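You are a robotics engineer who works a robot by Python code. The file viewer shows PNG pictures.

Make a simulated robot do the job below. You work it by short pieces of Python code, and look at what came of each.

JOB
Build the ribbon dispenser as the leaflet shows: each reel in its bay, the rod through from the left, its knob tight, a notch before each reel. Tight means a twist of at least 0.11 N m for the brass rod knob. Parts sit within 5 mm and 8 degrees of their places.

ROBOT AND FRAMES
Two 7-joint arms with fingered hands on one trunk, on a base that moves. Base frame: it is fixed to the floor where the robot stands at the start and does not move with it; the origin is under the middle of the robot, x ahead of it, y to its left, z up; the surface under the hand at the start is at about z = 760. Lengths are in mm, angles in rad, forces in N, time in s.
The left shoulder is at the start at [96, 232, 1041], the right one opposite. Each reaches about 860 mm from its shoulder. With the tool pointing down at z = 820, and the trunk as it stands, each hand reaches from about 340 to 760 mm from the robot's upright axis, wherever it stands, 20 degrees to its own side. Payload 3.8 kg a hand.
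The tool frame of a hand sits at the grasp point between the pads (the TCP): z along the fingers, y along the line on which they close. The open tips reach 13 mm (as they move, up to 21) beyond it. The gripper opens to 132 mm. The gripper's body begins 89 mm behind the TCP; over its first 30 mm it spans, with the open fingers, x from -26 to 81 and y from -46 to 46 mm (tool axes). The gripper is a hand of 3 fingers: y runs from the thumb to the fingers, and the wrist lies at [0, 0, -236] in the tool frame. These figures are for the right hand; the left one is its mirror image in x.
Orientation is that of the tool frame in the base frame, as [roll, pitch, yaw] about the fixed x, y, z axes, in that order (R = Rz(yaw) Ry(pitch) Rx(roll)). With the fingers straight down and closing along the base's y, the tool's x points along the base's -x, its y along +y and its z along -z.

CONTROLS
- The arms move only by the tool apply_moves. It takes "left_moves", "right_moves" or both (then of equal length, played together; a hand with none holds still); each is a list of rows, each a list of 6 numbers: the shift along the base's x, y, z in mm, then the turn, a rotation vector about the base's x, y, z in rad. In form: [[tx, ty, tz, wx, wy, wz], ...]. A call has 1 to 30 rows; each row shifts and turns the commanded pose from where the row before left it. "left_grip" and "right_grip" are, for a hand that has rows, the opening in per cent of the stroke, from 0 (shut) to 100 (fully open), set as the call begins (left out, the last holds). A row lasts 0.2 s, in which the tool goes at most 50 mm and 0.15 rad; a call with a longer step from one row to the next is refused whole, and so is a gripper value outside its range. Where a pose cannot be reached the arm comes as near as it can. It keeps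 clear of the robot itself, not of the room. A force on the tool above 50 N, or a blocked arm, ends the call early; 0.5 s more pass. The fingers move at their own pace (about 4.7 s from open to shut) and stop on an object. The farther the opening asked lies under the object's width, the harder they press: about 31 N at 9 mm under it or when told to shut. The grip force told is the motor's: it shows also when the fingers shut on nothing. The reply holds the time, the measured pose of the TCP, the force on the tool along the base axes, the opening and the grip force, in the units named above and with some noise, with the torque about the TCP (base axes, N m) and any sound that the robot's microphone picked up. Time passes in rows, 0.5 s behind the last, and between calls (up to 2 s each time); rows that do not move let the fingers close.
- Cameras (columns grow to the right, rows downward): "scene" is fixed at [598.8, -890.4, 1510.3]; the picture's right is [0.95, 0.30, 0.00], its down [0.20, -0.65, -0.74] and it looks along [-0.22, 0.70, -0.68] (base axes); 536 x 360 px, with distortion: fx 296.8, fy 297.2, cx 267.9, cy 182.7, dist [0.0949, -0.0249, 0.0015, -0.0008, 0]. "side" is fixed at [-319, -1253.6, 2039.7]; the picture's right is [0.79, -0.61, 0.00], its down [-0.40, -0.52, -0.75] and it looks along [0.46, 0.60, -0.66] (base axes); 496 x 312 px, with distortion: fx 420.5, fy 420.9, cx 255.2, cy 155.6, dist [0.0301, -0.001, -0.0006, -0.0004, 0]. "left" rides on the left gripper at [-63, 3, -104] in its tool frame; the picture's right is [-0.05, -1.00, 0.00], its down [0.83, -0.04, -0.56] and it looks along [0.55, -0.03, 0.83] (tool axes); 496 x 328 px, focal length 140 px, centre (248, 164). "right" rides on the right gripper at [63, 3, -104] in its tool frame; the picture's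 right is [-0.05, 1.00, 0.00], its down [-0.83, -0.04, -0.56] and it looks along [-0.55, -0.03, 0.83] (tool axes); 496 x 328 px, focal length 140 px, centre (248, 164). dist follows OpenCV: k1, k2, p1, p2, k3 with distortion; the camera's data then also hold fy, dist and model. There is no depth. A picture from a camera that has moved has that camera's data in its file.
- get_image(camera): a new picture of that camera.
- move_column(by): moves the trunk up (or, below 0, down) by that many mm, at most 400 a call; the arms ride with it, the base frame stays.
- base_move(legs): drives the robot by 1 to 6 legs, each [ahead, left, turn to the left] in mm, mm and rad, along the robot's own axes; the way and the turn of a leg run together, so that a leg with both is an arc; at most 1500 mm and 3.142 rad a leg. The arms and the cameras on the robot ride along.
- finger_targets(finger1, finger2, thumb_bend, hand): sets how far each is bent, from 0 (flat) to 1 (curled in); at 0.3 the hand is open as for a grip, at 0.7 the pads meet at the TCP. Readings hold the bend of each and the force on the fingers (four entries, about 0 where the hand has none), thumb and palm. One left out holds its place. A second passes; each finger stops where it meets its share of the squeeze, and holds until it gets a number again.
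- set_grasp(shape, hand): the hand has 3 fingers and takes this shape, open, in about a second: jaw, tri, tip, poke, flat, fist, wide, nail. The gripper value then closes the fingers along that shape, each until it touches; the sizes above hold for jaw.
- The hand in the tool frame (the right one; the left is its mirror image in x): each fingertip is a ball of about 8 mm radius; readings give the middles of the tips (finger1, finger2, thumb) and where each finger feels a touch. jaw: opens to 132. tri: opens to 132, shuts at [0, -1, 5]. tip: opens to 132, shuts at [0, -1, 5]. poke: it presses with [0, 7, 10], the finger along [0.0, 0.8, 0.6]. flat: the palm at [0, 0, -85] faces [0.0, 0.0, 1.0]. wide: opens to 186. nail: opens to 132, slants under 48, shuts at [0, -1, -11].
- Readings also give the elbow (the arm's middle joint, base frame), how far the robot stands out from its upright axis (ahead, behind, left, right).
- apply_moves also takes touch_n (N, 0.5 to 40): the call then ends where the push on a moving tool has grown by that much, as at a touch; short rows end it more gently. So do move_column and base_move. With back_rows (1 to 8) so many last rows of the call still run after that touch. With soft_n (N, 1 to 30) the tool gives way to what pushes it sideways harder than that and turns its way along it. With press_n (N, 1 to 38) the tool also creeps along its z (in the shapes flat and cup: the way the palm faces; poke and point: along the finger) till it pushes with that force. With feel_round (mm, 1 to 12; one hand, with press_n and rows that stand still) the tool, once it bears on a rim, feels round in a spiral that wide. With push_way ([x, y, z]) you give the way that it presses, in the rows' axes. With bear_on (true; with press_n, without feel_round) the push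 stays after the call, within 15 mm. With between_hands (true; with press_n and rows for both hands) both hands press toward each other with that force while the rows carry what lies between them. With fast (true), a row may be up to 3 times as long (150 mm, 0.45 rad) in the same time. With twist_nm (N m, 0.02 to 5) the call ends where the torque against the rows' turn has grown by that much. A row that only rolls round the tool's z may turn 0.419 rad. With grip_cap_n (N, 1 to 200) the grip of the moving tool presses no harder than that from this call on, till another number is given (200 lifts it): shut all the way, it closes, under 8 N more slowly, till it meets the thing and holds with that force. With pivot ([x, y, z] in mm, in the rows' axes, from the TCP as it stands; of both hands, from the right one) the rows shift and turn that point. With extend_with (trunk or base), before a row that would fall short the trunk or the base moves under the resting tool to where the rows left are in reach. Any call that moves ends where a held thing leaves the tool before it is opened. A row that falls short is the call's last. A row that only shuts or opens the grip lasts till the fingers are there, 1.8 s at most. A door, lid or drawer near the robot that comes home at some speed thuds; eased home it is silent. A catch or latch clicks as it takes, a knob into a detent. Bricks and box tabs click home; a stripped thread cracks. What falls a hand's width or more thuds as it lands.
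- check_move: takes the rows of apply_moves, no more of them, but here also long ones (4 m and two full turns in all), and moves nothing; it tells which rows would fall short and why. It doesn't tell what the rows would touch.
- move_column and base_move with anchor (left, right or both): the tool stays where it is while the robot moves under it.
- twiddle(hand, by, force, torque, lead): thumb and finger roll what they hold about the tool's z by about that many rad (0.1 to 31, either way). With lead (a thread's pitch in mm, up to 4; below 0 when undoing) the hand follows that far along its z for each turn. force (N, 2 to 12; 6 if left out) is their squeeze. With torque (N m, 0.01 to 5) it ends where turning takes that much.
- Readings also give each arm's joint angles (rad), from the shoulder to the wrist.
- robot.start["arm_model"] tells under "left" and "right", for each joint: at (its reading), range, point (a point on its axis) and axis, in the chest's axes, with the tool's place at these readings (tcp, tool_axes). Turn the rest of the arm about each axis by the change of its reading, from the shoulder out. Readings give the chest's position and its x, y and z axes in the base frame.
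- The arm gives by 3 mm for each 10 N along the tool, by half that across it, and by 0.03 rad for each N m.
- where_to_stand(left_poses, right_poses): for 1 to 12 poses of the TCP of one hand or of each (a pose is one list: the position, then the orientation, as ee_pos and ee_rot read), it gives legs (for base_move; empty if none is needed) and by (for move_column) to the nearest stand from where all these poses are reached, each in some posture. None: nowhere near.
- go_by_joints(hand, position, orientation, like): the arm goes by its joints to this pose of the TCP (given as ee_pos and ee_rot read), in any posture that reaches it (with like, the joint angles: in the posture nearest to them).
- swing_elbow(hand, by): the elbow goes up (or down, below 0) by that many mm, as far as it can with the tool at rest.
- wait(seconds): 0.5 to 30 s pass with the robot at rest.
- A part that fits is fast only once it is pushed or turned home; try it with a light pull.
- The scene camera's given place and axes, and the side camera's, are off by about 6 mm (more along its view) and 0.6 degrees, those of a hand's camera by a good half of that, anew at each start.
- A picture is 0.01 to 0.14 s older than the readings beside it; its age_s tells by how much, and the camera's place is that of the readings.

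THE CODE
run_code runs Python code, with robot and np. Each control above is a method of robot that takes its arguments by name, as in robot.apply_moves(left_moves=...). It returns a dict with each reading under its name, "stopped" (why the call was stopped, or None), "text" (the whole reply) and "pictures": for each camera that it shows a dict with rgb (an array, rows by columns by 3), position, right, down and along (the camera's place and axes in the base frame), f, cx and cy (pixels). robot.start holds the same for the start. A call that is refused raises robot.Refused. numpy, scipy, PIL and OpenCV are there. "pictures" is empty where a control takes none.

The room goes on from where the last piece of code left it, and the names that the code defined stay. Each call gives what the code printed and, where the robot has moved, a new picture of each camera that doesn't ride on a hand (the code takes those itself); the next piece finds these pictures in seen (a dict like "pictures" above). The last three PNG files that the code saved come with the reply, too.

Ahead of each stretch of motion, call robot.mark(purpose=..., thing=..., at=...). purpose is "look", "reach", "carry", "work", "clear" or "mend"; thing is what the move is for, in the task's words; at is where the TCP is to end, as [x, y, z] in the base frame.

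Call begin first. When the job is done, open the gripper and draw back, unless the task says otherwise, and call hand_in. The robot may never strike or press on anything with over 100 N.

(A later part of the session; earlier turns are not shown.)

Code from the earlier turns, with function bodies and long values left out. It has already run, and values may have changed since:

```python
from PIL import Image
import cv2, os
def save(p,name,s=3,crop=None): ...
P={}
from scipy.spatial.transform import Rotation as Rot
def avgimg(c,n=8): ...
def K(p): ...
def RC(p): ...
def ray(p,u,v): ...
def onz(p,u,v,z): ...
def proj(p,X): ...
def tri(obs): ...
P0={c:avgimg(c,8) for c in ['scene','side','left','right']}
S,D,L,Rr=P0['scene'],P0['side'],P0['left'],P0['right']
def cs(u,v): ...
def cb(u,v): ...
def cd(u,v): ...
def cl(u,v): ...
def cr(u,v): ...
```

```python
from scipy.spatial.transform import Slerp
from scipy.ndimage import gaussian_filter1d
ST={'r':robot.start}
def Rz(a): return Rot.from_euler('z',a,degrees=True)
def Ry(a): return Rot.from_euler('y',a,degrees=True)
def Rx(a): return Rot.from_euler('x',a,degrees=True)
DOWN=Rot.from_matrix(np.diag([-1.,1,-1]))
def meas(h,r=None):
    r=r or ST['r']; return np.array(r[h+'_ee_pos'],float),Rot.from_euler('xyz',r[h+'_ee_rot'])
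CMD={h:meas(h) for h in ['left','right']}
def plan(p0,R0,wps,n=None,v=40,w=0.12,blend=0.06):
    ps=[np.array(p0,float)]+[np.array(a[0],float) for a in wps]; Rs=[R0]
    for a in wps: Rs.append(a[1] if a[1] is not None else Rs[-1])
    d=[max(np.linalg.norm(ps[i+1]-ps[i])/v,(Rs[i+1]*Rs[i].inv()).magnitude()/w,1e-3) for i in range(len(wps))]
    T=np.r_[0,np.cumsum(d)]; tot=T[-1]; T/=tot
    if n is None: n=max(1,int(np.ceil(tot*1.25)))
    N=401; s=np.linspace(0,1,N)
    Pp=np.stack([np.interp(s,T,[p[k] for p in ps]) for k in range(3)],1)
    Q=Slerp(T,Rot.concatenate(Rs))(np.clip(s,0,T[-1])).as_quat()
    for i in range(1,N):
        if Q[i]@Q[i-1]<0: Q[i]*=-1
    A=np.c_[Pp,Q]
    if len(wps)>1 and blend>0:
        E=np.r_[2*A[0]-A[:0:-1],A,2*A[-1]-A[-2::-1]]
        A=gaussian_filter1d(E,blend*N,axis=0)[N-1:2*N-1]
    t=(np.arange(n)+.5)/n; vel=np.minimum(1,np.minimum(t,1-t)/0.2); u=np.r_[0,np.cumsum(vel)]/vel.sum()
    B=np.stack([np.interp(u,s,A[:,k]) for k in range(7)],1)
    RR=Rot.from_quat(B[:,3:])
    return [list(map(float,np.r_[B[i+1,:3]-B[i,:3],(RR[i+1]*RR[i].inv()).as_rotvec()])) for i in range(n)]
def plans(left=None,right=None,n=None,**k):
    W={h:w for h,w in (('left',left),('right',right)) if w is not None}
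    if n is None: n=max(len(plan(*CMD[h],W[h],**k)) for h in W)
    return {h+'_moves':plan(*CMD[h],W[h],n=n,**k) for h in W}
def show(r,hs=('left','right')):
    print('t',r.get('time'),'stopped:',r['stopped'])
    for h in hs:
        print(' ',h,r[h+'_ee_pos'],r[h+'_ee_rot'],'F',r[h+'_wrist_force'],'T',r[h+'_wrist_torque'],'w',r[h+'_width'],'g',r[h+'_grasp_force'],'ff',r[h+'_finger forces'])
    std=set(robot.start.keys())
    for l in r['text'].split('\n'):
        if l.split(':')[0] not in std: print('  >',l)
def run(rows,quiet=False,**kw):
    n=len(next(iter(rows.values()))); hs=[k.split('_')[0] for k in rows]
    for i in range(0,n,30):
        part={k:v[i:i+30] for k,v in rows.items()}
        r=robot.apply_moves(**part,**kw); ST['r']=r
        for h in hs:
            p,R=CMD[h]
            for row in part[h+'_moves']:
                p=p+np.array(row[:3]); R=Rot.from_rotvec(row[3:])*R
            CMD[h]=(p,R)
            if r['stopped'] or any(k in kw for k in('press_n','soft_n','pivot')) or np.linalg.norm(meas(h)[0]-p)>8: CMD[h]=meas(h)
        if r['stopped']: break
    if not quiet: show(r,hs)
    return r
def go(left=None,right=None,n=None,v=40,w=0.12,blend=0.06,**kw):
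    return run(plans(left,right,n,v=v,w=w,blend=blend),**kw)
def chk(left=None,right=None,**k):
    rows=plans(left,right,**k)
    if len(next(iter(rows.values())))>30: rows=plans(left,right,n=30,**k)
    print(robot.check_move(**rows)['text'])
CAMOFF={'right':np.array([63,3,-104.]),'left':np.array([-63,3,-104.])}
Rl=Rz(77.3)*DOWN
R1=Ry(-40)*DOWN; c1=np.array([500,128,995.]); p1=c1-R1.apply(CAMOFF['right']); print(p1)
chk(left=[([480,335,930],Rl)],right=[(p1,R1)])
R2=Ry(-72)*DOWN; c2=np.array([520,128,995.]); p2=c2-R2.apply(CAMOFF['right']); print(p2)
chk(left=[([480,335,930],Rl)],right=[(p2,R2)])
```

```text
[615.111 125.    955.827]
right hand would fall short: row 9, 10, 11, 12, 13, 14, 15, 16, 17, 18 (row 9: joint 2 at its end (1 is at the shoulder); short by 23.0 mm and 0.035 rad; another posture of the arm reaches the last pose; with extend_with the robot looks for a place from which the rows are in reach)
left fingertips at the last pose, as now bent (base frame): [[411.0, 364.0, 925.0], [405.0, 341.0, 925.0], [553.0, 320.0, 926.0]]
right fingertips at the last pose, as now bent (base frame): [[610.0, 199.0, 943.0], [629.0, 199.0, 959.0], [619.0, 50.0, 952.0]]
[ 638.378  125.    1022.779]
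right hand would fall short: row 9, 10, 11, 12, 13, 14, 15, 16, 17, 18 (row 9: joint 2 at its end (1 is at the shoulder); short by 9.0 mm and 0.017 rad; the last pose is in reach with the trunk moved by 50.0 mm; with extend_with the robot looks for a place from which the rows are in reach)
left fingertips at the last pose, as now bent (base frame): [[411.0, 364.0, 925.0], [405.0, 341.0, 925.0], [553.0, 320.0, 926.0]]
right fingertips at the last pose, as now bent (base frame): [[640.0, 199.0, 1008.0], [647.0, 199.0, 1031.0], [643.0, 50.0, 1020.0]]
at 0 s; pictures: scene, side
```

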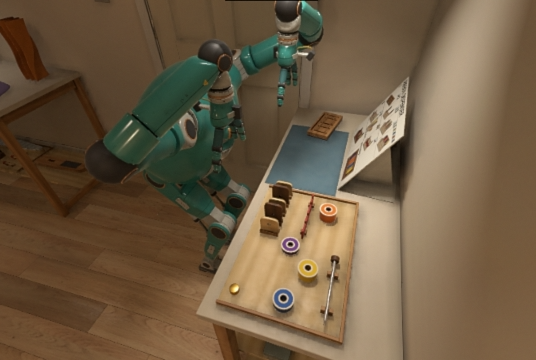

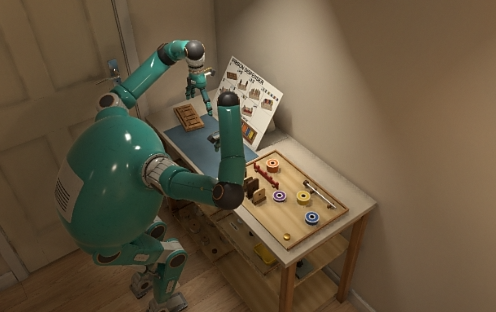

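```python
from scipy.optimize import least_squares
AM=robot.start['arm_model']
def rodr(a,t):
    k=np.array([[0,-a[2],a[1]],[a[2],0,-a[0]],[-a[1],a[0],0]]); return np.eye(3)+np.sin(t)*k+(1-np.cos(t))*k@k
AMn={h:dict(at=np.array(m['at']),pt=np.array(m['point']),ax=np.array(m['axis'])/np.linalg.norm(m['axis'],axis=1)[:,None],tcp=np.array(m['tcp']),T=Rot.from_matrix(np.array(m['tool_axes']).T).as_matrix(),rg=np.array(m['range'])) for h,m in AM.items()}
def chest(r=None):
    r=r or ST['r']; return np.array(r['chest position']),Rot.from_matrix(np.array(r['chest axes']).T).as_matrix()
def fk(h,q,ch=None):
    m=AMn[h]; t,R=ch or chest(); pts=[]
    for i in range(7):
        pts.append(R@m['pt'][i]+t)
        Ri=rodr(m['ax'][i],q[i]-m['at'][i]); t=t+R@(m['pt'][i]-Ri@m['pt'][i]); R=R@Ri
    return R@m['tcp']+t,R@m['T'],np.array(pts)
for h in ['left','right']:
    print(fk(h,robot.start[h+'_joint angles']))
def ik(h,p,R,q0,ch=None,reg=0.5):
    ch=ch or chest(); m=AMn[h]; Rm=R.as_matrix(); q0=np.clip(q0,m['rg'][:,0]+1e-3,m['rg'][:,1]-1e-3)
    def f(q):
        a,b,_=fk(h,q,ch); return np.r_[a-p,200*(b-Rm).ravel(),reg*(q-q0)]
    s=least_squares(f,q0,bounds=(m['rg'][:,0],m['rg'][:,1]),max_nfev=60)
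    return s.x,np.linalg.norm(s.fun[:12])
for pitch,yaw,cy in [(40,20,90),(40,30,60),(55,20,100),(60,15,110),(72,20,100),(60,0,40)]:
    R1=Rz(yaw)*Ry(-pitch)*DOWN; c1=np.array([505,cy,985.]); p1=c1-R1.apply(CAMOFF['right']); print(pitch,yaw,p1)
    chk(left=[([480,335,930],Rl)],right=[(p1,R1)])
    print(ik('right',p1,R1,np.array(robot.start['right_joint angles'])))
```

```text
(array([ 371.747,   -2.785, 1076.271]), array([[-1.   , -0.003,  0.   ],
       [-0.003,  1.   , -0.001],
       [-0.   , -0.001, -1.   ]]), array([[  67.204,  174.4  , 1018.8  ],
       [  96.019,  232.802, 1041.701],
       [ 183.952,  249.906, 1078.237],
       [ 388.349,  263.752, 1177.425],
       [ 401.135,  179.681, 1229.445],
       [ 371.775,   -2.522, 1312.6  ],
       [ 371.824,   -2.56 , 1257.582]]))
(array([ 297.555, -322.558, 1050.255]), array([[-1.   , -0.001,  0.001],
       [-0.001,  1.   , -0.001],
       [-0.001, -0.001, -1.   ]]), array([[  67.204, -173.4  , 1018.8  ],
       [  83.741, -240.398, 1016.678],
       [  96.018, -331.106, 1047.739],
       [ 143.408, -533.328, 1140.963],
       [ 201.534, -478.376, 1200.533],
       [ 297.381, -322.291, 1286.634],
       [ 297.456, -322.353, 1231.617]]))
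40 20 [614.195 126.551 945.827]
right hand would fall short: row 10, 11, 12, 13, 14, 15, 16, 17, 18 (row 10: joint 2 at its end (1 is at the shoulder); short by 39.0 mm and 0.052 rad; another posture of the arm reaches the last pose; with extend_with the robot looks for a place from which the rows are in reach)
left fingertips at the last pose, as now bent (base frame): [[411.0, 364.0, 925.0], [405.0, 341.0, 925.0], [553.0, 320.0, 926.0]]
right fingertips at the last pose, as now bent (base frame): [[583.0, 195.0, 933.0], [601.0, 201.0, 949.0], [642.0, 58.0, 941.0]]
(array([-0.779,  2.566,  1.571,  2.005,  1.21 , -0.768, -0.39 ]), np.float64(176.90656547652534))
40 30 [606.189 114.957 945.827]
right hand would fall short: row 10, 11, 12, 13, 14, 15, 16, 17, 18 (row 10: joint 2 at its end (1 is at the shoulder); short by 17.0 mm and 0.035 rad; another posture of the arm reaches the last pose; with extend_with the robot looks for a place from which the rows are in reach)
left fingertips at the last pose, as now bent (base frame): [[411.0, 364.0, 925.0], [405.0, 341.0, 925.0], [553.0, 320.0, 926.0]]
right fingertips at the last pose, as now bent (base frame): [[565.0, 177.0, 933.0], [581.0, 186.0, 949.0], [647.0, 52.0, 941.0]]
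(array([-0.789,  2.566,  1.571,  1.986,  1.278, -0.715, -0.576]), np.float64(152.637233500969))
55 20 [620.036 138.677 976.955]
right hand would fall short: row 10, 11, 12, 13, 14, 15, 16, 17, 18 (row 10: joint 2 at its end (1 is at the shoulder); short by 28.0 mm and 0.052 rad; another posture of the arm reaches the last pose; with extend_with the robot looks for a place from which the rows are in reach)
left fingertips at the last pose, as now bent (base frame): [[411.0, 364.0, 925.0], [405.0, 341.0, 925.0], [553.0, 320.0, 926.0]]
right fingertips at the last pose, as now bent (base frame): [[592.0, 208.0, 964.0], [605.0, 212.0, 983.0], [649.0, 70.0, 974.0]]
(array([-0.778,  2.566,  1.571,  2.047,  0.909, -0.731, -0.203]), np.float64(170.93994263139035))
60 15 [623.201 138.566 987.56 ]
right hand would fall short: row 10, 11, 12, 13, 14, 15, 16, 17, 18 (row 10: joint 2 at its end (1 is at the shoulder); short by 31.0 mm and 0.052 rad; the last pose is in reach with the trunk moved by 50.0 mm; with extend_with the robot looks for a place from which the rows are in reach)
left fingertips at the last pose, as now bent (base frame): [[411.0, 364.0, 925.0], [405.0, 341.0, 925.0], [553.0, 320.0, 926.0]]
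right fingertips at the last pose, as now bent (base frame): [[602.0, 210.0, 974.0], [614.0, 213.0, 995.0], [646.0, 68.0, 984.0]]
(array([-0.771,  2.566,  1.57 ,  2.071,  0.797, -0.782, -0.085]), np.float64(177.09954916557083))
72 20 [ 617.265  137.669 1012.779]
right hand would fall short: row 10, 11, 12, 13, 14, 15, 16, 17, 18 (row 10: joint 2 at its end (1 is at the shoulder); short by 7.0 mm and 0.017 rad; the last pose is in reach with the trunk moved by 50.0 mm; with extend_with the robot looks for a place from which the rows are in reach)
left fingertips at the last pose, as now bent (base frame): [[411.0, 364.0, 925.0], [405.0, 341.0, 925.0], [553.0, 320.0, 926.0]]
right fingertips at the last pose, as now bent (base frame): [[593.0, 208.0, 998.0], [600.0, 210.0, 1021.0], [647.0, 69.0, 1010.0]]
(array([-0.789,  2.566,  1.57 ,  2.097,  0.542, -0.752,  0.017]), np.float64(157.84325978526698))
60 0 [626.567  37.    987.56 ]
right hand would fall short: row 10, 11, 12, 13, 14, 15, 16 (row 10: joint 2 at its end (1 is at the shoulder); short by 35.0 mm and 0.07 rad; the last pose is in reach with the trunk moved by 50.0 mm; with extend_with the robot looks for a place from which the rows are in reach)
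left fingertips at the last pose, as now bent (base frame): [[410.0, 364.0, 925.0], [405.0, 340.0, 925.0], [553.0, 319.0, 926.0]]
right fingertips at the last pose, as now bent (base frame): [[626.0, 111.0, 973.0], [638.0, 111.0, 994.0], [631.0, -38.0, 984.0]]
(array([-0.756,  2.566,  1.571,  2.077,  0.814, -1.055,  0.037]), np.float64(130.18019673781097))
at 0 s; pictures: scene, side
```

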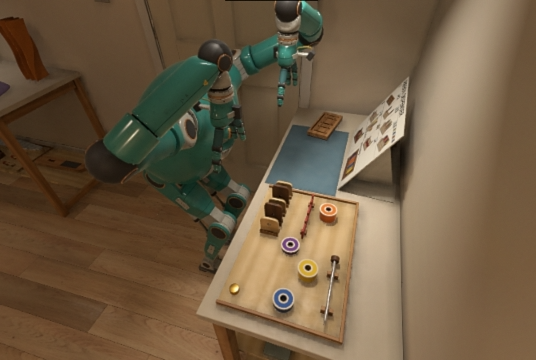

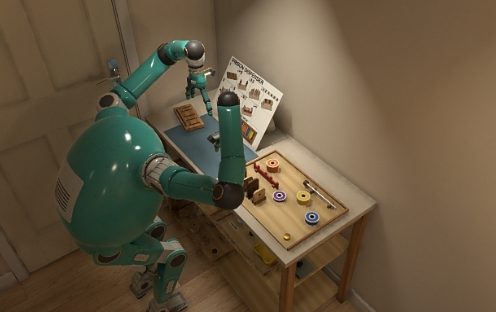

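```python
rng=np.random.default_rng(0)
def sols(h,p,R,n=60,ch=None):
    m=AMn[h]; out=[]
    for i in range(n):
        q0=rng.uniform(m['rg'][:,0],m['rg'][:,1]); q,e=ik(h,np.array(p,float),R,q0,ch,reg=0.3)
        if e<1: out.append(q)
    return out
def summ(h,p,R,n=50,ch=None,top=2):
    o=sols(h,p,R,n,ch); m=AMn[h]; g={}
    for q in o: g.setdefault((bool(q[1]>1.57),bool(q[5]>0)),[]).append(q)
    for k,v in sorted(g.items()):
        v.sort(key=lambda q:-np.min(np.minimum(q-m['rg'][:,0],m['rg'][:,1]-q)))
        for q in v[:top]: print('   ',k,len(v),np.round(q,2),'elbow',np.round(fk(h,q,ch)[2][3]))
import time;t0=time.time()
for n_,p,R in [('start',[298,-323,1051],DOWN),('plate',[420,-250,850],DOWN),('plateup',[420,-170,940],DOWN),('place',[450,100,940],DOWN),('placelow',[450,0,860],DOWN),('leaf',[614,126,946],Rz(20)*Ry(-40)*DOWN),('knob',[450,-20,810],Rx(90)*DOWN),('reel',[520,-540,780],Rx(45)*Rz(90)*DOWN),('reelput',[450,50,820],Rx(-30)*Rz(90)*DOWN)]:
    print(n_); summ('right',p,R,40)
print(time.time()-t0)
```

```text
start
    (False, False) 3 [ 2.51 -0.07  1.13  2.22 -2.33 -2.01  2.84] elbow [ 356.  -67. 1143.]
    (False, False) 3 [ 2.51 -0.07  1.13  2.22 -2.33 -2.01  2.84] elbow [ 356.  -67. 1143.]
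    (False, True) 3 [ 2.51 -0.07  1.13  2.22  0.81  2.01 -0.31] elbow [ 356.  -68. 1143.]
    (False, True) 3 [ 2.51 -0.07  1.13  2.22  0.81  2.01 -0.31] elbow [ 356.  -68. 1143.]
    (True, False) 4 [ 1.28  2.01  0.06  2.15  2.38 -1.96 -0.61] elbow [ 128. -530. 1155.]
    (True, False) 4 [ 1.03  1.95  0.34  2.13  2.36 -2.01 -0.56] elbow [ 142. -533. 1143.]
    (True, True) 8 [ 1.21  2.47 -0.16  2.14 -0.62  1.64  2.15] elbow [  41. -470. 1241.]
    (True, True) 8 [ 1.18  1.97  0.19  2.14 -0.77  1.99  2.57] elbow [ 138. -533. 1146.]
plate
    (False, False) 6 [ 2.54  1.56 -1.95  2.23  1.83 -1.3  -0.51] elbow [ 255. -489. 1157.]
    (False, False) 6 [ 2.78  1.51 -2.25  2.22  1.88 -1.19 -0.54] elbow [ 252. -476. 1188.]
    (False, True) 8 [ 1.8   1.55 -1.07  2.22 -1.38  1.58  2.7 ] elbow [ 266. -506. 1079.]
    (False, True) 8 [ 1.58  1.48 -0.79  2.21 -1.42  1.7   2.72] elbow [ 272. -507. 1045.]
    (True, False) 2 [-0.22  2.36  0.77  2.09  2.02 -1.16 -0.64] elbow [ 233. -458. 1194.]
    (True, False) 2 [-0.15  2.39  0.68  2.1   2.06 -1.12 -0.66] elbow [ 232. -450. 1205.]
    (True, True) 6 [ 2.17  1.59 -1.51  2.23 -1.35  1.44  2.67] elbow [ 260. -500. 1120.]
    (True, True) 6 [ 2.24  1.59 -1.59  2.23 -1.34  1.41  2.66] elbow [ 259. -499. 1127.]
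plateup
    (False, False) 8 [ 2.25  1.34 -1.24  2.11  1.97 -1.67 -0.26] elbow [ 318. -448. 1136.]
    (False, False) 8 [ 2.17  1.32 -1.14  2.11  1.95 -1.72 -0.24] elbow [ 324. -448. 1122.]
    (False, True) 3 [ 2.38  1.36 -1.41  2.12 -1.15  1.6   2.85] elbow [ 309. -447. 1157.]
    (False, True) 3 [ 1.95  1.23 -0.85  2.1  -1.25  1.88  2.96] elbow [ 342. -441. 1077.]
    (True, False) 3 [-0.08  2.57  0.89  1.96  2.29 -1.28 -0.59] elbow [ 240. -399. 1243.]
    (True, False) 3 [-0.08  2.57  0.89  1.96  2.29 -1.28 -0.59] elbow [ 240. -399. 1243.]
    (True, True) 4 [-0.15  2.54  0.98  1.96 -0.9   1.32  2.59] elbow [ 247. -407. 1231.]
    (True, True) 4 [-0.09  2.56  0.9   1.96 -0.86  1.29  2.56] elbow [ 241. -401. 1241.]
place
    (False, False) 8 [ 2.57  0.52 -1.55  1.45  2.06 -1.49 -0.14] elbow [ 383. -191. 1187.]
    (False, False) 8 [ 2.42  0.5  -1.33  1.45  1.89 -1.64 -0.07] elbow [ 400. -193. 1146.]
    (False, True) 3 [ 2.88  0.45 -2.01  1.45 -0.66  1.21  2.77] elbow [ 328. -161. 1258.]
    (False, True) 3 [ 2.71  0.51 -1.76  1.45 -0.9   1.35  2.91] elbow [ 360. -181. 1223.]
placelow
    (False, False) 5 [ 2.44  0.79 -1.65  1.82  1.92 -1.32 -0.1 ] elbow [ 392. -286. 1160.]
    (False, False) 5 [ 2.45  0.79 -1.66  1.82  1.92 -1.31 -0.11] elbow [ 392. -286. 1162.]
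    (False, True) 1 [ 2.6   0.77 -1.85  1.82 -1.1   1.17  2.97] elbow [ 376. -271. 1199.]
leaf
    (False, False) 8 [ 2.37  0.57 -1.44  1.51  1.22 -1.24 -0.34] elbow [ 407. -218. 1132.]
    (False, False) 8 [ 2.14  0.5  -1.12  1.51  1.   -1.47 -0.46] elbow [ 419. -214. 1064.]
    (False, True) 10 [ 2.02  0.42 -0.93  1.5  -2.29  1.6   2.58] elbow [ 419. -201. 1023.]
    (False, True) 10 [ 1.92  0.32 -0.76  1.5  -2.45  1.7   2.47] elbow [ 413. -183.  986.]
knob
    (False, False) 15 [ 0.71  0.37 -0.    1.84  1.81 -1.3  -1.15] elbow [ 175. -329.  719.]
    (False, False) 15 [ 0.74  0.64 -0.24  1.84  2.06 -1.03 -1.26] elbow [ 192. -398.  756.]
    (False, True) 9 [ 0.89  0.96 -0.61  1.85 -0.62  0.74  1.56] elbow [ 232. -460.  830.]
    (False, True) 9 [ 1.08  1.11 -0.91  1.86 -0.22  0.65  1.23] elbow [ 261. -477.  883.]
reel
reelput
    (False, False) 1 [ 2.43  0.22 -1.75  1.27  1.93 -1.74 -1.69] elbow [ 387. -110. 1114.]
    (False, True) 7 [ 2.59  0.17 -1.99  1.27 -0.98  1.57  1.36] elbow [ 364.  -88. 1153.]
    (False, True) 7 [ 2.85 -0.03 -2.42  1.26 -0.48  1.33  1.09] elbow [ 301.  -30. 1192.]
11.4073166847229
at 0 s; pictures: none, as the robot has not moved
```

```python
R1=Rz(8)*Ry(-42)*DOWN; c1=np.array([505,110,985.]); p1=c1-R1.apply(CAMOFF['right']); print(p1)
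q1,e=ik('right',p1,R1,np.array([2.37,0.57,-1.44,1.51,1.22,-1.24,-0.34])); print(q1,e)
q0=np.array(robot.start['right_joint angles'])
for s in np.linspace(0,1,11):
    a,b,pts=fk('right',q0+(q1-q0)*s); print(np.round(a),np.round(b[:,2],2),np.round(pts[3]))
# preview leaflet on image
TL=np.array([768,333,1031.]);TR=np.array([749,-82,1027.]);BR=np.array([605,-70.5,762]);BL=BR+TL-TR
CAX={'right':np.array([[-0.05,1,0],[-0.83,-0.04,-0.56],[-0.55,-0.03,0.83]]),'left':np.array([[-0.05,-1,0],[0.83,-0.04,-0.56],[0.55,-0.03,0.83]])}
def vcam(h,p,R):
    a=R.apply(CAX[h]); return dict(position=np.array(p)+R.apply(CAMOFF[h]),right=a[0],down=a[1],along=a[2],f=140.1,cx=248,cy=164)
ims=[]
for R_,c_ in [(R1,c1),(Rz(5)*Ry(-72)*DOWN,np.array([520,115,995.]))]:
    vc=vcam('right',c_-R_.apply(CAMOFF['right']),R_); im=P0['right']['rgb'].astype(np.uint8).copy()
    for s in np.linspace(0,1,5):
        cv2.polylines(im,[proj(vc,[TL+(TR-TL)*s,BL+(BR-BL)*s]).astype(np.int32)],False,(255,0,0))
    for s in [0,.1,.4,.7,1]:
        cv2.polylines(im,[proj(vc,[TL+(BL-TL)*s,TR+(BR-TR)*s]).astype(np.int32)],False,(255,0,0))
    ims.append(im)
save(np.hstack(ims),'a.png',1.5)
```

```text
[620.692 123.23  949.868]
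[ 2.404  0.49  -1.474  1.451  1.17  -1.349 -0.141] 0.0003571939861180986
[ 298. -323. 1050.] [ 0. -0. -1.] [ 143. -533. 1141.]
[ 346. -321. 1035.] [ 0.06  0.17 -0.98] [ 166. -543. 1100.]
[ 397. -307. 1017.] [ 0.09  0.3  -0.95] [ 199. -540. 1063.]
[ 448. -278.  997.] [ 0.11  0.38 -0.92] [ 240. -525. 1036.]
[ 494. -233.  978.] [ 0.12  0.43 -0.9 ] [ 284. -499. 1020.]
[ 533. -175.  962.] [ 0.13  0.43 -0.89] [ 327. -461. 1016.]
[ 563. -110.  948.] [ 0.16  0.39 -0.9 ] [ 365. -415. 1024.]
[583. -43. 938.] [ 0.23  0.33 -0.92] [ 394. -363. 1044.]
[597.  20. 933.] [ 0.34  0.24 -0.91] [ 411. -306. 1071.]
[609.  75. 936.] [ 0.49  0.16 -0.86] [ 414. -248. 1104.]
[621. 123. 950.] [ 0.66  0.09 -0.74] [ 403. -191. 1137.]
at 0 s; pictures: a.png
```

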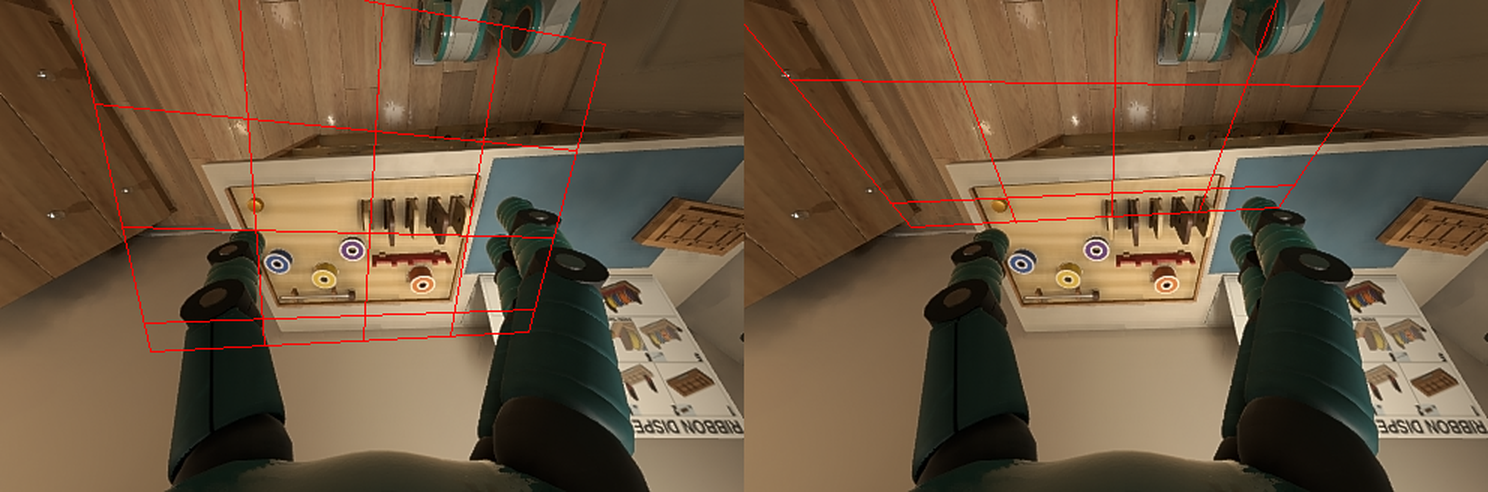

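```python
robot.mark(purpose='reach',thing='dispenser base',at=[484,335,900])
go(left=[([484,335,900],Rl)])
PL1=avgimg('left')
robot.mark(purpose='look',thing='leaflet',at=p1.round().tolist())
r=robot.go_by_joints(hand='right',position=p1.tolist(),orientation=R1.as_euler('xyz').tolist(),like=q1.tolist()); ST['r']=r; CMD['right']=(p1,R1); show(r)
print(r['right_joint angles'],r['left_joint angles'],r['chest position'])
PR1=avgimg('right')
def rect(p,O,U,V,w,h,s=4,interp=cv2.INTER_LANCZOS4):
    uu,vv=np.meshgrid((np.arange(int(w*s))+.5)/s,(np.arange(int(h*s))+.5)/s)
    X=np.array(O)+uu.reshape(-1,1)*np.array(U)+vv.reshape(-1,1)*np.array(V)
    m=proj(p,X).reshape(uu.shape+(2,)).astype(np.float32)
    return np.clip(cv2.remap(p['rgb'].astype(np.float32),m[...,0],m[...,1],interp),0,255)
def unit(v): v=np.array(v,float); return v/np.linalg.norm(v)
LU,LV=unit(TR-TL),unit(BR-TR)
save(rect(PR1,TL-10*LU-5*LV,LU,LV,440,325,4),'a.png',1)
save(PL1,'b.png',3)
```

```text
t 4.0 stopped: stopped in row 14 (left hand): the arm was blocked (forearm on something outside); the commanded pose is now the measured one
  left [472.4, 282.7, 918.9] [3.141, -0.005, -1.962] F [0.4, -0.1, 0.5] T [0.03, -0.03, 0.01] w 131.9 g 0.1 ff [0.0, 0.0, 0.1, 0.1, 0.0, 0.0]
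  > left joints allow a turn about the tool's z of: [3.491, -2.443]
  > the left forearm leant on something, up to 51 N
  > hardest press of base, trunk or arm so far: 45 N
  > stops so far: 1
  > stopped in row 14 (left hand): the arm was blocked (forearm on something outside); the commanded pose is now the measured one
t 7.9 stopped: None
  left [472.3, 282.5, 918.5] [3.141, -0.005, -1.962] F [0.2, -0.6, -0.5] T [0.02, 0.02, -0.06] w 131.9 g 0.0 ff [0.1, 0.0, 0.1, 0.0, 0.0, 0.0]
  right [621.3, 123.8, 949.5] [3.14, 0.731, -3.001] F [0.5, 0.4, -0.2] T [0.0, 0.01, -0.01] w 132.0 g 0.1 ff [0.0, 0.1, 0.0, 0.1, 0.0, 0.1]
  > hardest press of base, trunk or arm so far: 45 N
  > stops so far: 1
[2.407, 0.483, -1.484, 1.447, 1.176, -1.342, -0.138] [2.122, 1.562, -1.292, 1.953, -1.264, 1.658, 0.506] [49.6, -0.9, 1031.3]
at 8 s; hardest press of base, trunk or arm so far: 45 N; pictures: scene, side, a.png, b.png
```

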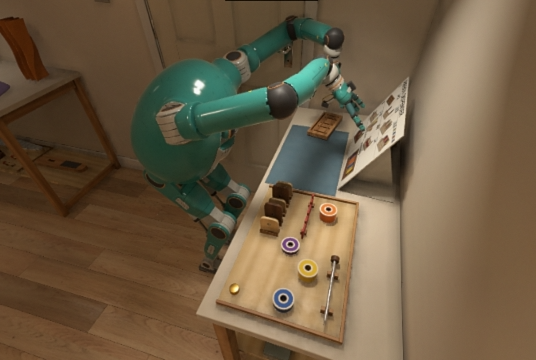

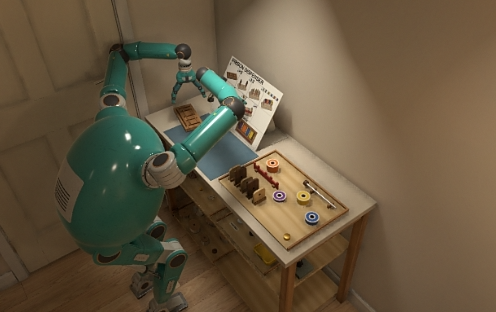

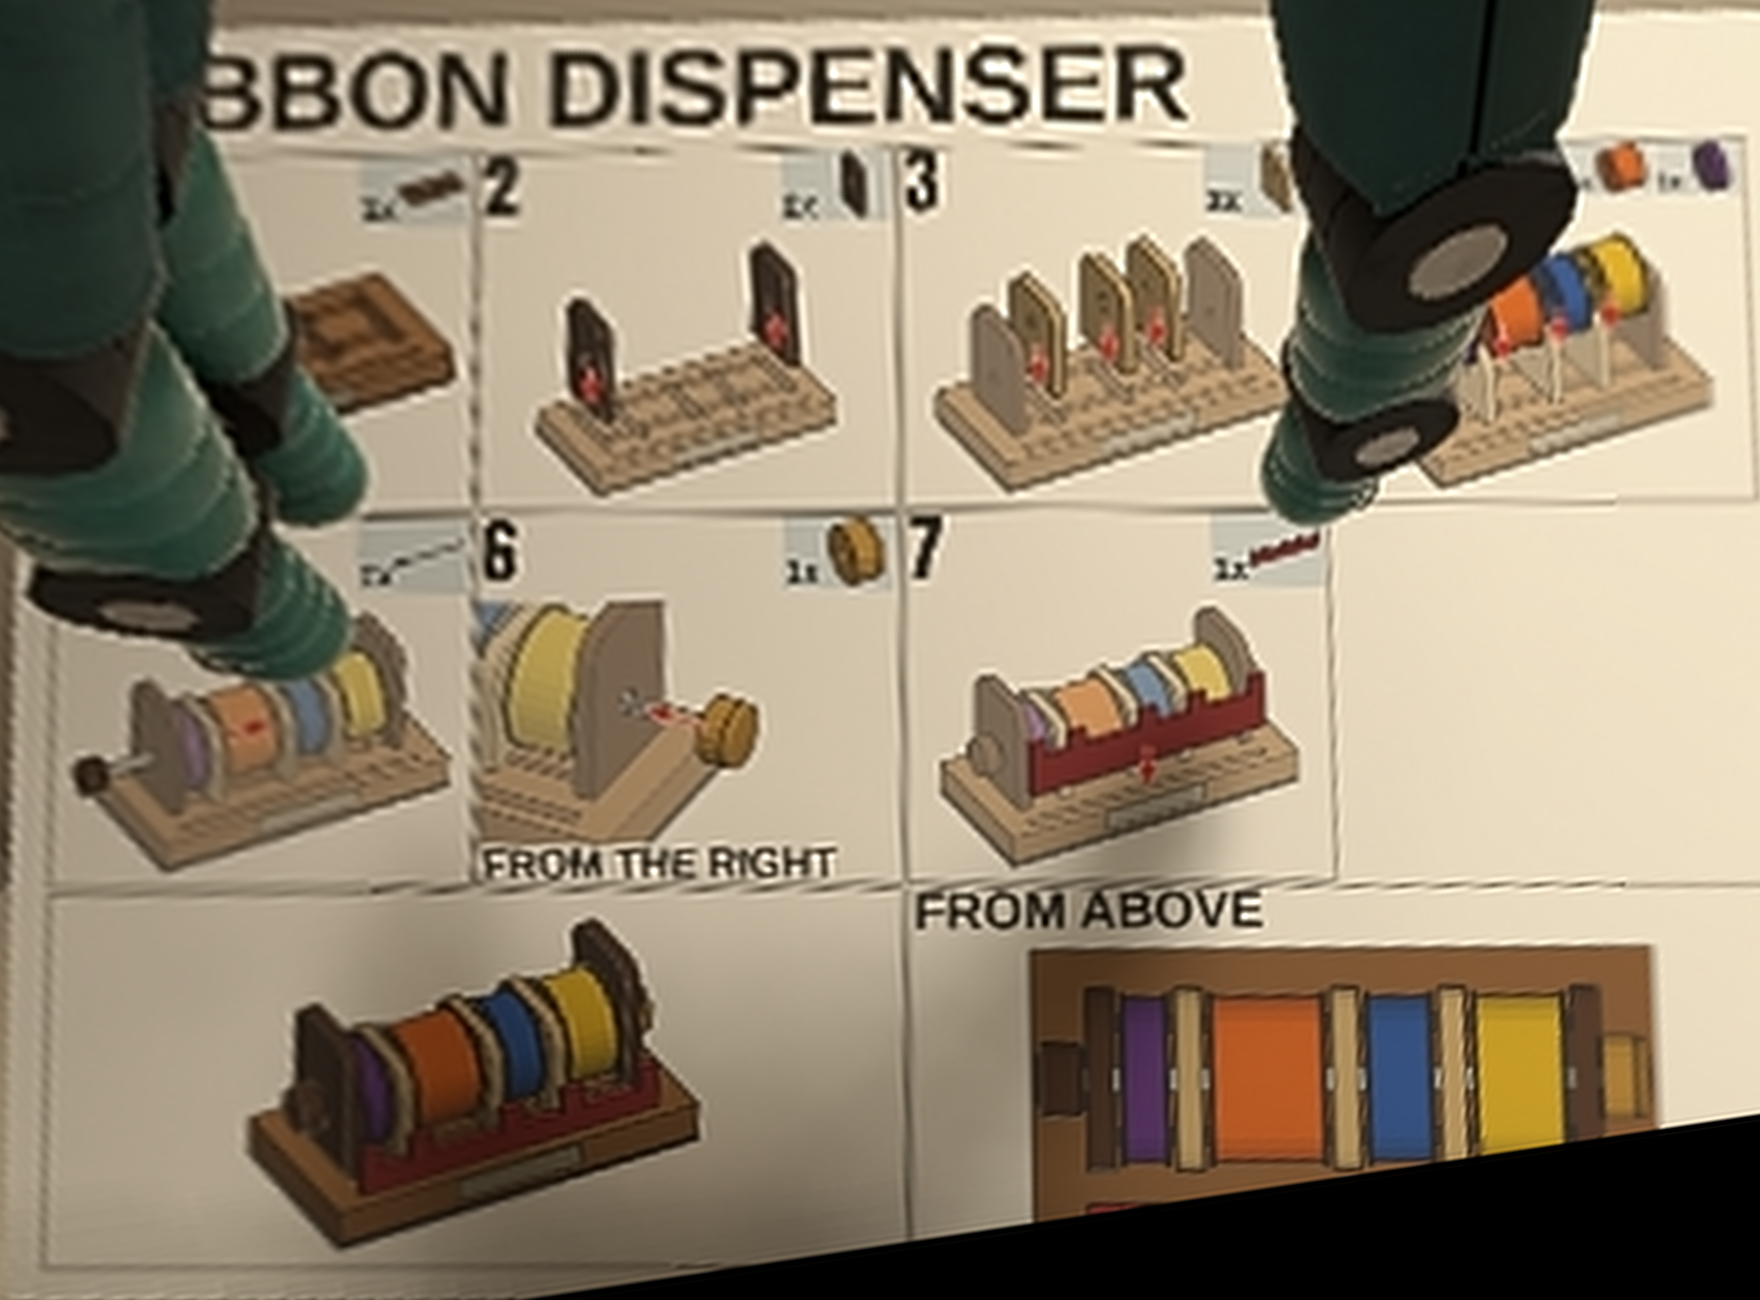

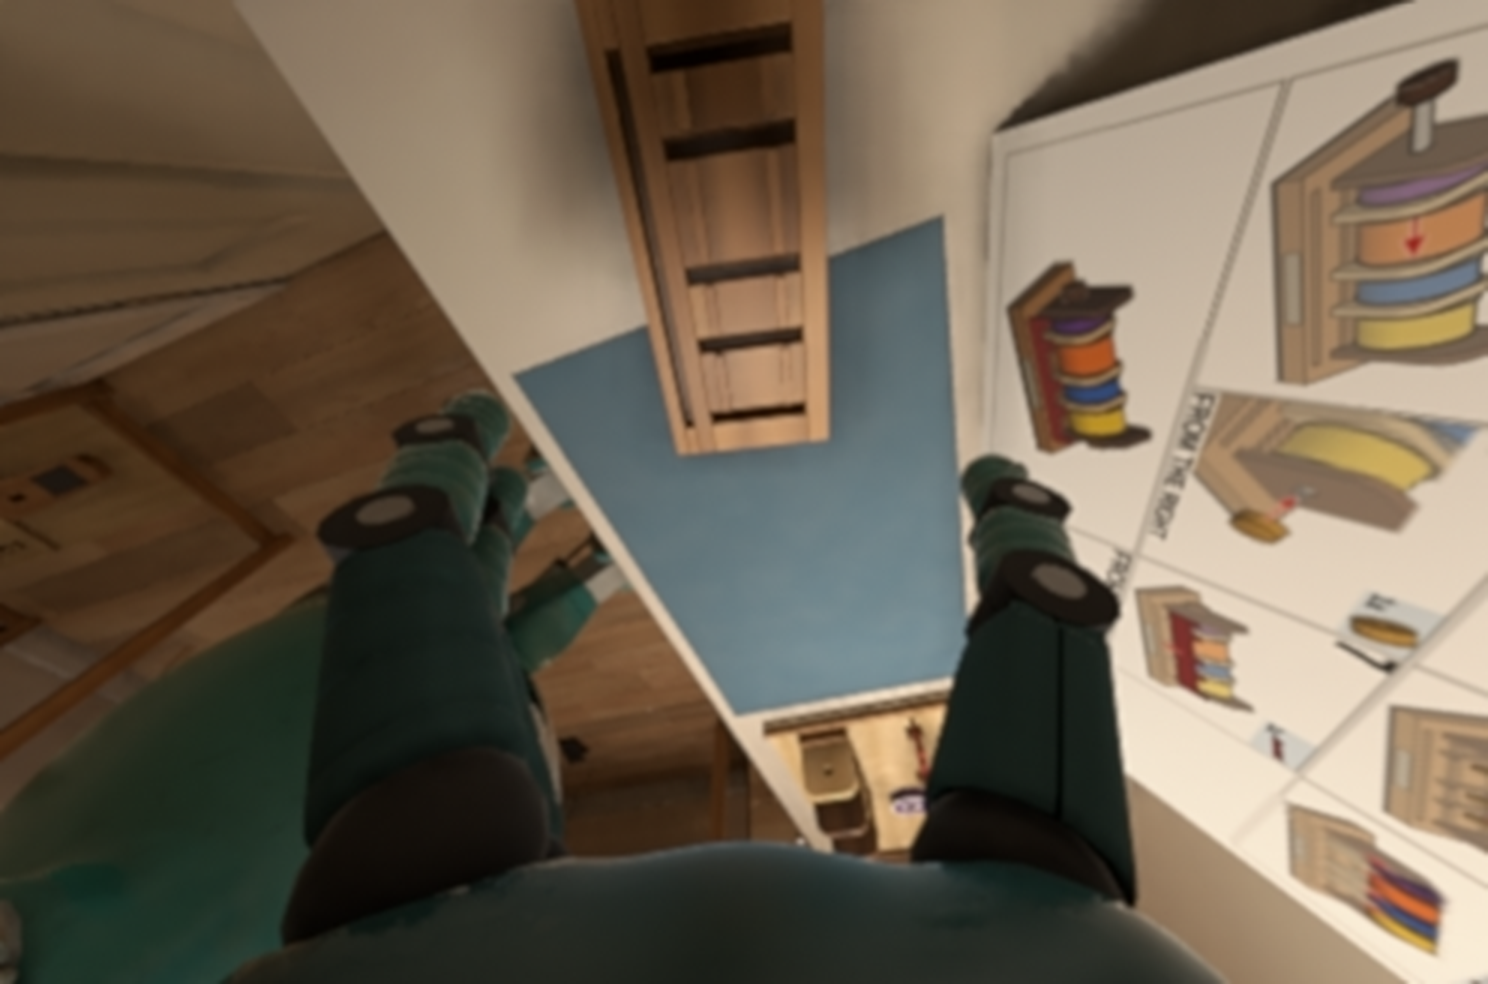

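```python
print(ST['r']['left_elbow'],ST['r']['stands out'],ST['r']['robot x, y, heading'])
print(fk('left',ST['r']['left_joint angles'])[2])
D1=avgimg('side');S1=avgimg('scene')
save(np.hstack([P0['side']['rgb'][10:150,70:230],D1['rgb'][10:150,70:230]]),'a.png',5)
save(np.hstack([P0['scene']['rgb'][0:150,230:380],S1['rgb'][0:150,230:380]]),'b.png',5)
save(PR1,'c.png',3)
```

```text
[267.2, 496.0, 1123.4] [646.0, 282.0, 569.0, 298.0] [6.1, 1.6, 0.0]
[[  67.131  172.967 1021.098]
 [  97.274  232.777 1037.824]
 [ 140.352  316.198 1061.164]
 [ 265.879  496.263 1121.397]
 [ 346.756  440.48  1138.271]
 [ 472.753  283.014 1155.698]
 [ 472.471  282.9   1100.681]]
at 8 s; hardest press of base, trunk or arm so far: 45 N; pictures: a.png, b.png, c.png
```

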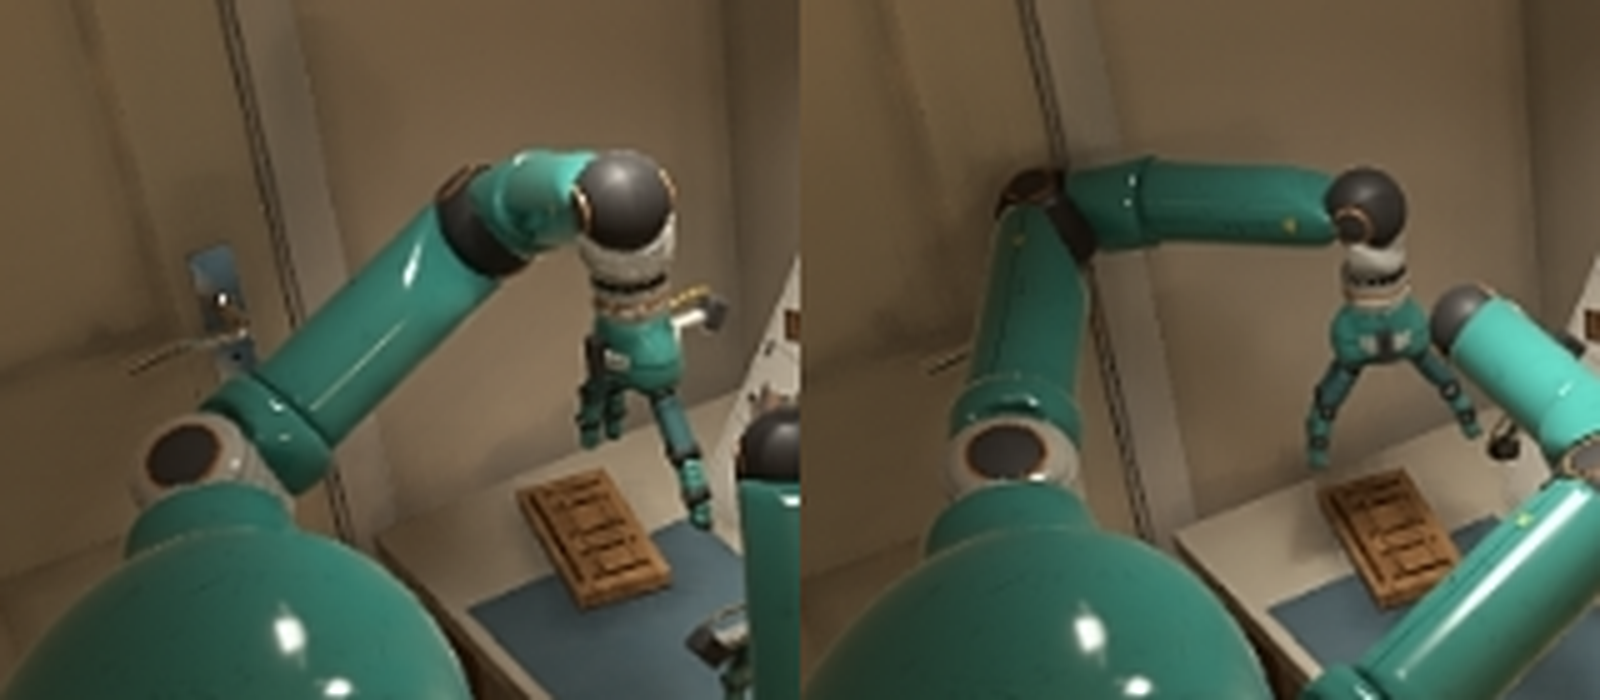

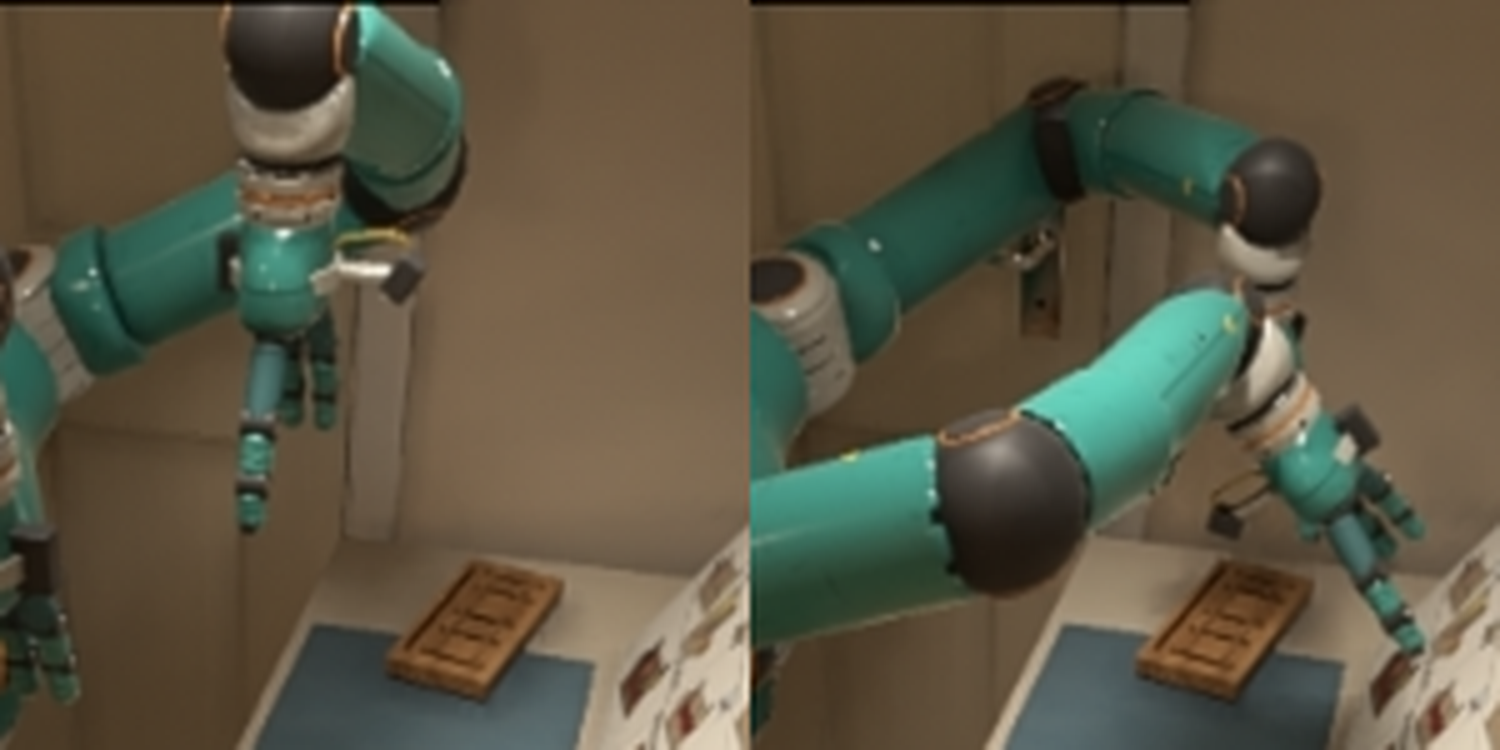

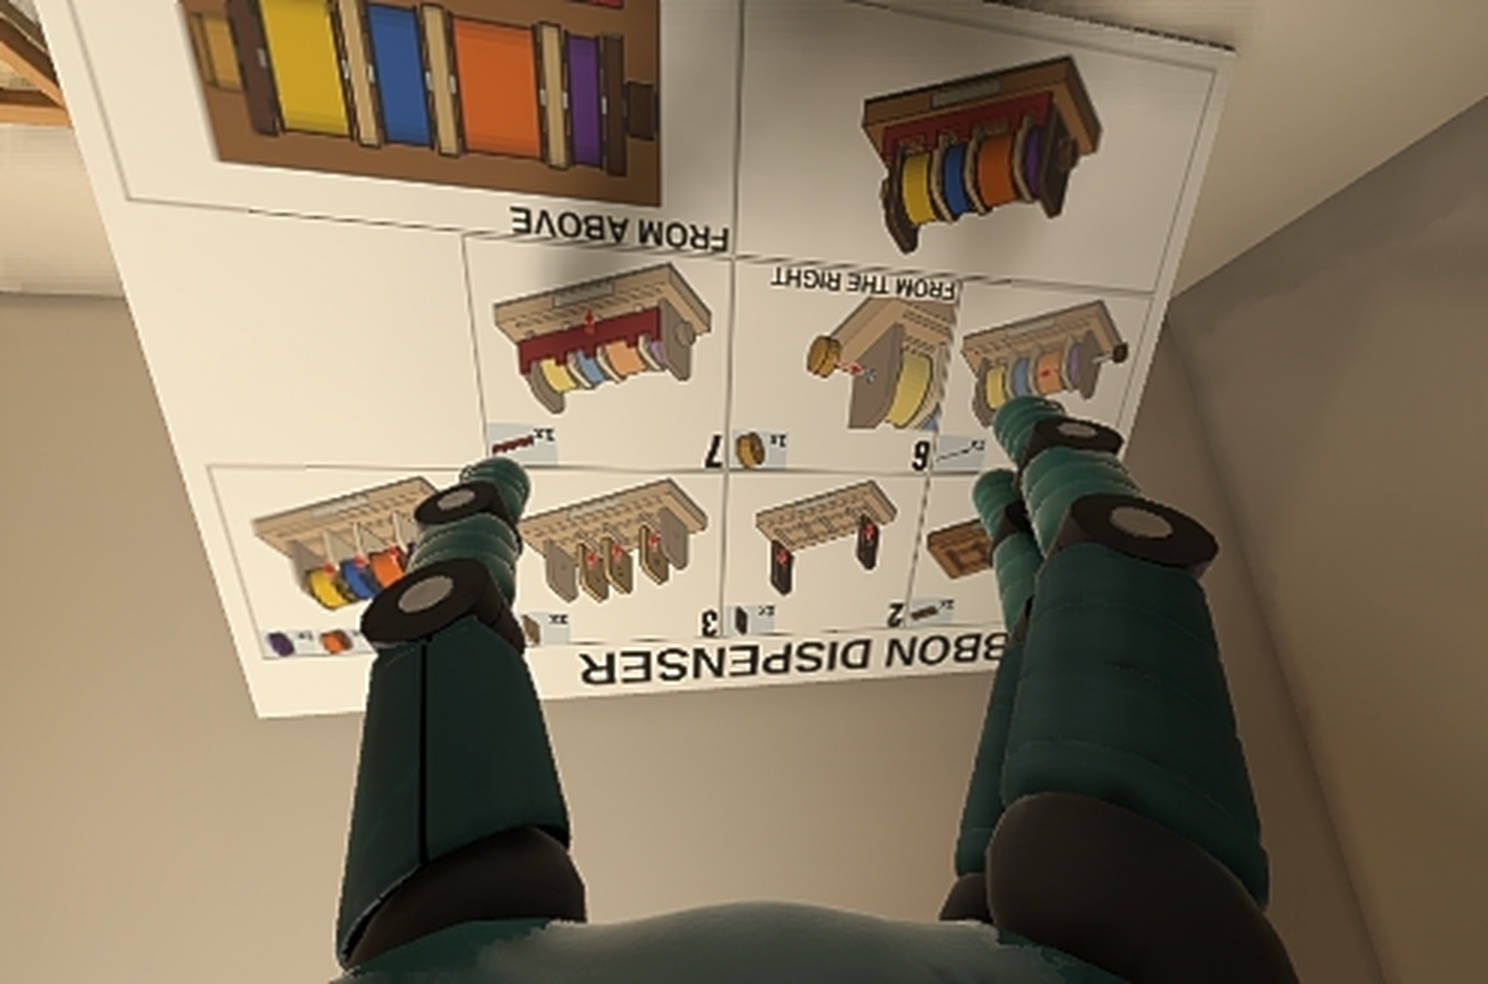

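```python
def pose(p,R): return list(map(float,p))+R.as_euler('xyz').tolist()
from PIL import ImageDraw
def overlay(p,lines=(),pts=(),crop=None,s=4,name=None,gain=1.0,gamma=1.0):
    a=np.clip(255*(np.clip(p['rgb']*gain/255,0,1))**gamma,0,255).astype(np.uint8)
    im=Image.fromarray(a); crop=crop or (0,0,im.width,im.height); im=im.crop(crop); im=im.resize((int(im.width*s),int(im.height*s)),Image.LANCZOS)
    d=ImageDraw.Draw(im); f=lambda X:[tuple((q+.5-np.array(crop[:2]))*s) for q in proj(p,X)]
    for l in lines: d.line(f(l),fill=(0,255,255),width=1)
    for X in pts:
        u,v=f(X)[0]; d.line([u-4,v,u+4,v],fill=(255,0,0)); d.line([u,v-4,u,v+4],fill=(255,0,0))
    if name: im.save(name)
    return np.array(im)
def circ(c,n,r,k=48):
    n=unit(n); a=unit(np.cross(n,[0.3,0.5,0.81])); b=np.cross(n,a); t=np.linspace(0,2*np.pi,k+1)[:,None]
    return np.array(c)+r*(np.cos(t)*a+np.sin(t)*b)
def tipcirc(p,h,r):
    t,R=meas(h,r); return [circ(t+R.apply(f),t+R.apply(f)-p['position'],8) for f in r[h+'_fingertips']]
a=overlay(P0['left'],tipcirc(P0['left'],'left',robot.start),crop=(110,110,380,210),s=6,gamma=.7)
b=overlay(P0['right'],tipcirc(P0['right'],'right',robot.start),crop=(120,110,390,210),s=6,gamma=.7)
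save(np.vstack([a,b]),'a.png',1)
LP=dict(base=([484,330,775],Rz(77)*DOWN),pl1=([415,-170,840],DOWN),pl5=([415,-335,930],DOWN),put=([450,180,900],DOWN),
 purple=([493,-375,773],Rz(-20)*Ry(-68)*DOWN),blue=([520,-542,775],Rz(-30)*Ry(-65)*DOWN),orange=([585,-218,780],Rz(-60)*Ry(-55)*DOWN),reelput=([450,160,805],Rz(-90)*Ry(22)*DOWN),
 rod=([630,-425,790],Ry(-15)*Rz(90)*DOWN),rodin=([450,335,805],Rz(90)*DOWN))
RP=dict(knob=([385,-547,780],DOWN),knobput=([450,0,803],Rx(83)*Rz(-90)*DOWN))
print(robot.where_to_stand(left_poses=[pose(*v) for v in LP.values()],right_poses=[pose(*v) for v in RP.values()])['text'])
c0,Rc=chest()
for off in [(-20,-310,0)]:
    ch=(c0+np.array(off),Rc)
    for k,v in LP.items():
        q,e=ik('left',np.array(v[0],float),v[1],np.array(ST['r']['left_joint angles']),ch,reg=1); print(k,q.round(2),round(e,1),fk('left',q,ch)[2][[3,5]].round().tolist())
    for k,v in RP.items():
        q,e=ik('right',np.array(v[0],float),v[1],np.array([2.2,1.2,-1.5,2,1.8,-1.3,0]),ch,reg=1); print(k,q.round(2),round(e,1),fk('right',q,ch)[2][[3,5]].round().tolist())
```

```text
legs: [[0.0, -300.0, 0.0], [0.0, 0.0, -0.262]]
by: -100.0
base [ 1.66  1.65 -1.46  0.98 -1.22  1.35 -0.53] 0.0 [[213.0, 216.0, 1068.0], [484.0, 330.0, 1011.0]]
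pl1 [ 2.04  1.21 -1.31  2.13 -1.42  1.52 -0.18] 0.0 [[332.0, 117.0, 1086.0], [415.0, -170.0, 1076.0]]
pl5 [ 2.3   0.72 -1.25  1.75 -1.28  1.66 -0.  ] 0.0 [[386.0, -40.0, 1130.0], [415.0, -335.0, 1166.0]]
put [ 1.99  1.87 -1.38  1.65 -1.31  1.6  -1.32] 0.0 [[155.0, 226.0, 1119.0], [450.0, 180.0, 1136.0]]
purple [ 2.46  0.28 -2.31  2.12 -2.86  1.47  1.08] 0.0 [[375.0, -178.0, 1120.0], [287.0, -300.0, 862.0]]
blue [ 2.17  0.21 -1.86  1.62 -2.86  1.17  0.45] 0.0 [[383.0, -185.0, 1031.0], [335.0, -435.0, 875.0]]
orange [ 2.17  1.23 -2.08  1.81 -2.55 -0.1  -0.55] 0.0 [[325.0, 124.0, 1096.0], [488.0, -50.0, 916.0]]
reelput [ 1.93  1.72 -1.55  1.93 -1.74  1.53 -2.47] 0.0 [[200.0, 216.0, 1100.0], [450.0, 71.0, 1024.0]]
rod [ 2.19  0.19 -1.51  0.71 -1.62  1.32  1.02] 0.0 [[379.0, -196.0, 1044.0], [569.0, -425.0, 1018.0]]
rodin [ 1.75  1.79 -1.53  1.13 -1.21  1.36 -0.28] 0.0 [[176.0, 226.0, 1093.0], [450.0, 335.0, 1041.0]]
knob [ 2.06  1.51 -1.62  2.3   1.61 -1.28 -0.35] 0.0 [[259.0, -805.0, 1101.0], [385.0, -547.0, 1016.0]]
knobput [ 1.53  0.27 -1.14  1.31  2.19 -0.29  0.34] 0.0 [[346.0, -514.0, 855.0], [450.0, -235.0, 832.0]]
at 8 s; hardest press of base, trunk or arm so far: 45 N; pictures: scene, side, a.png
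```

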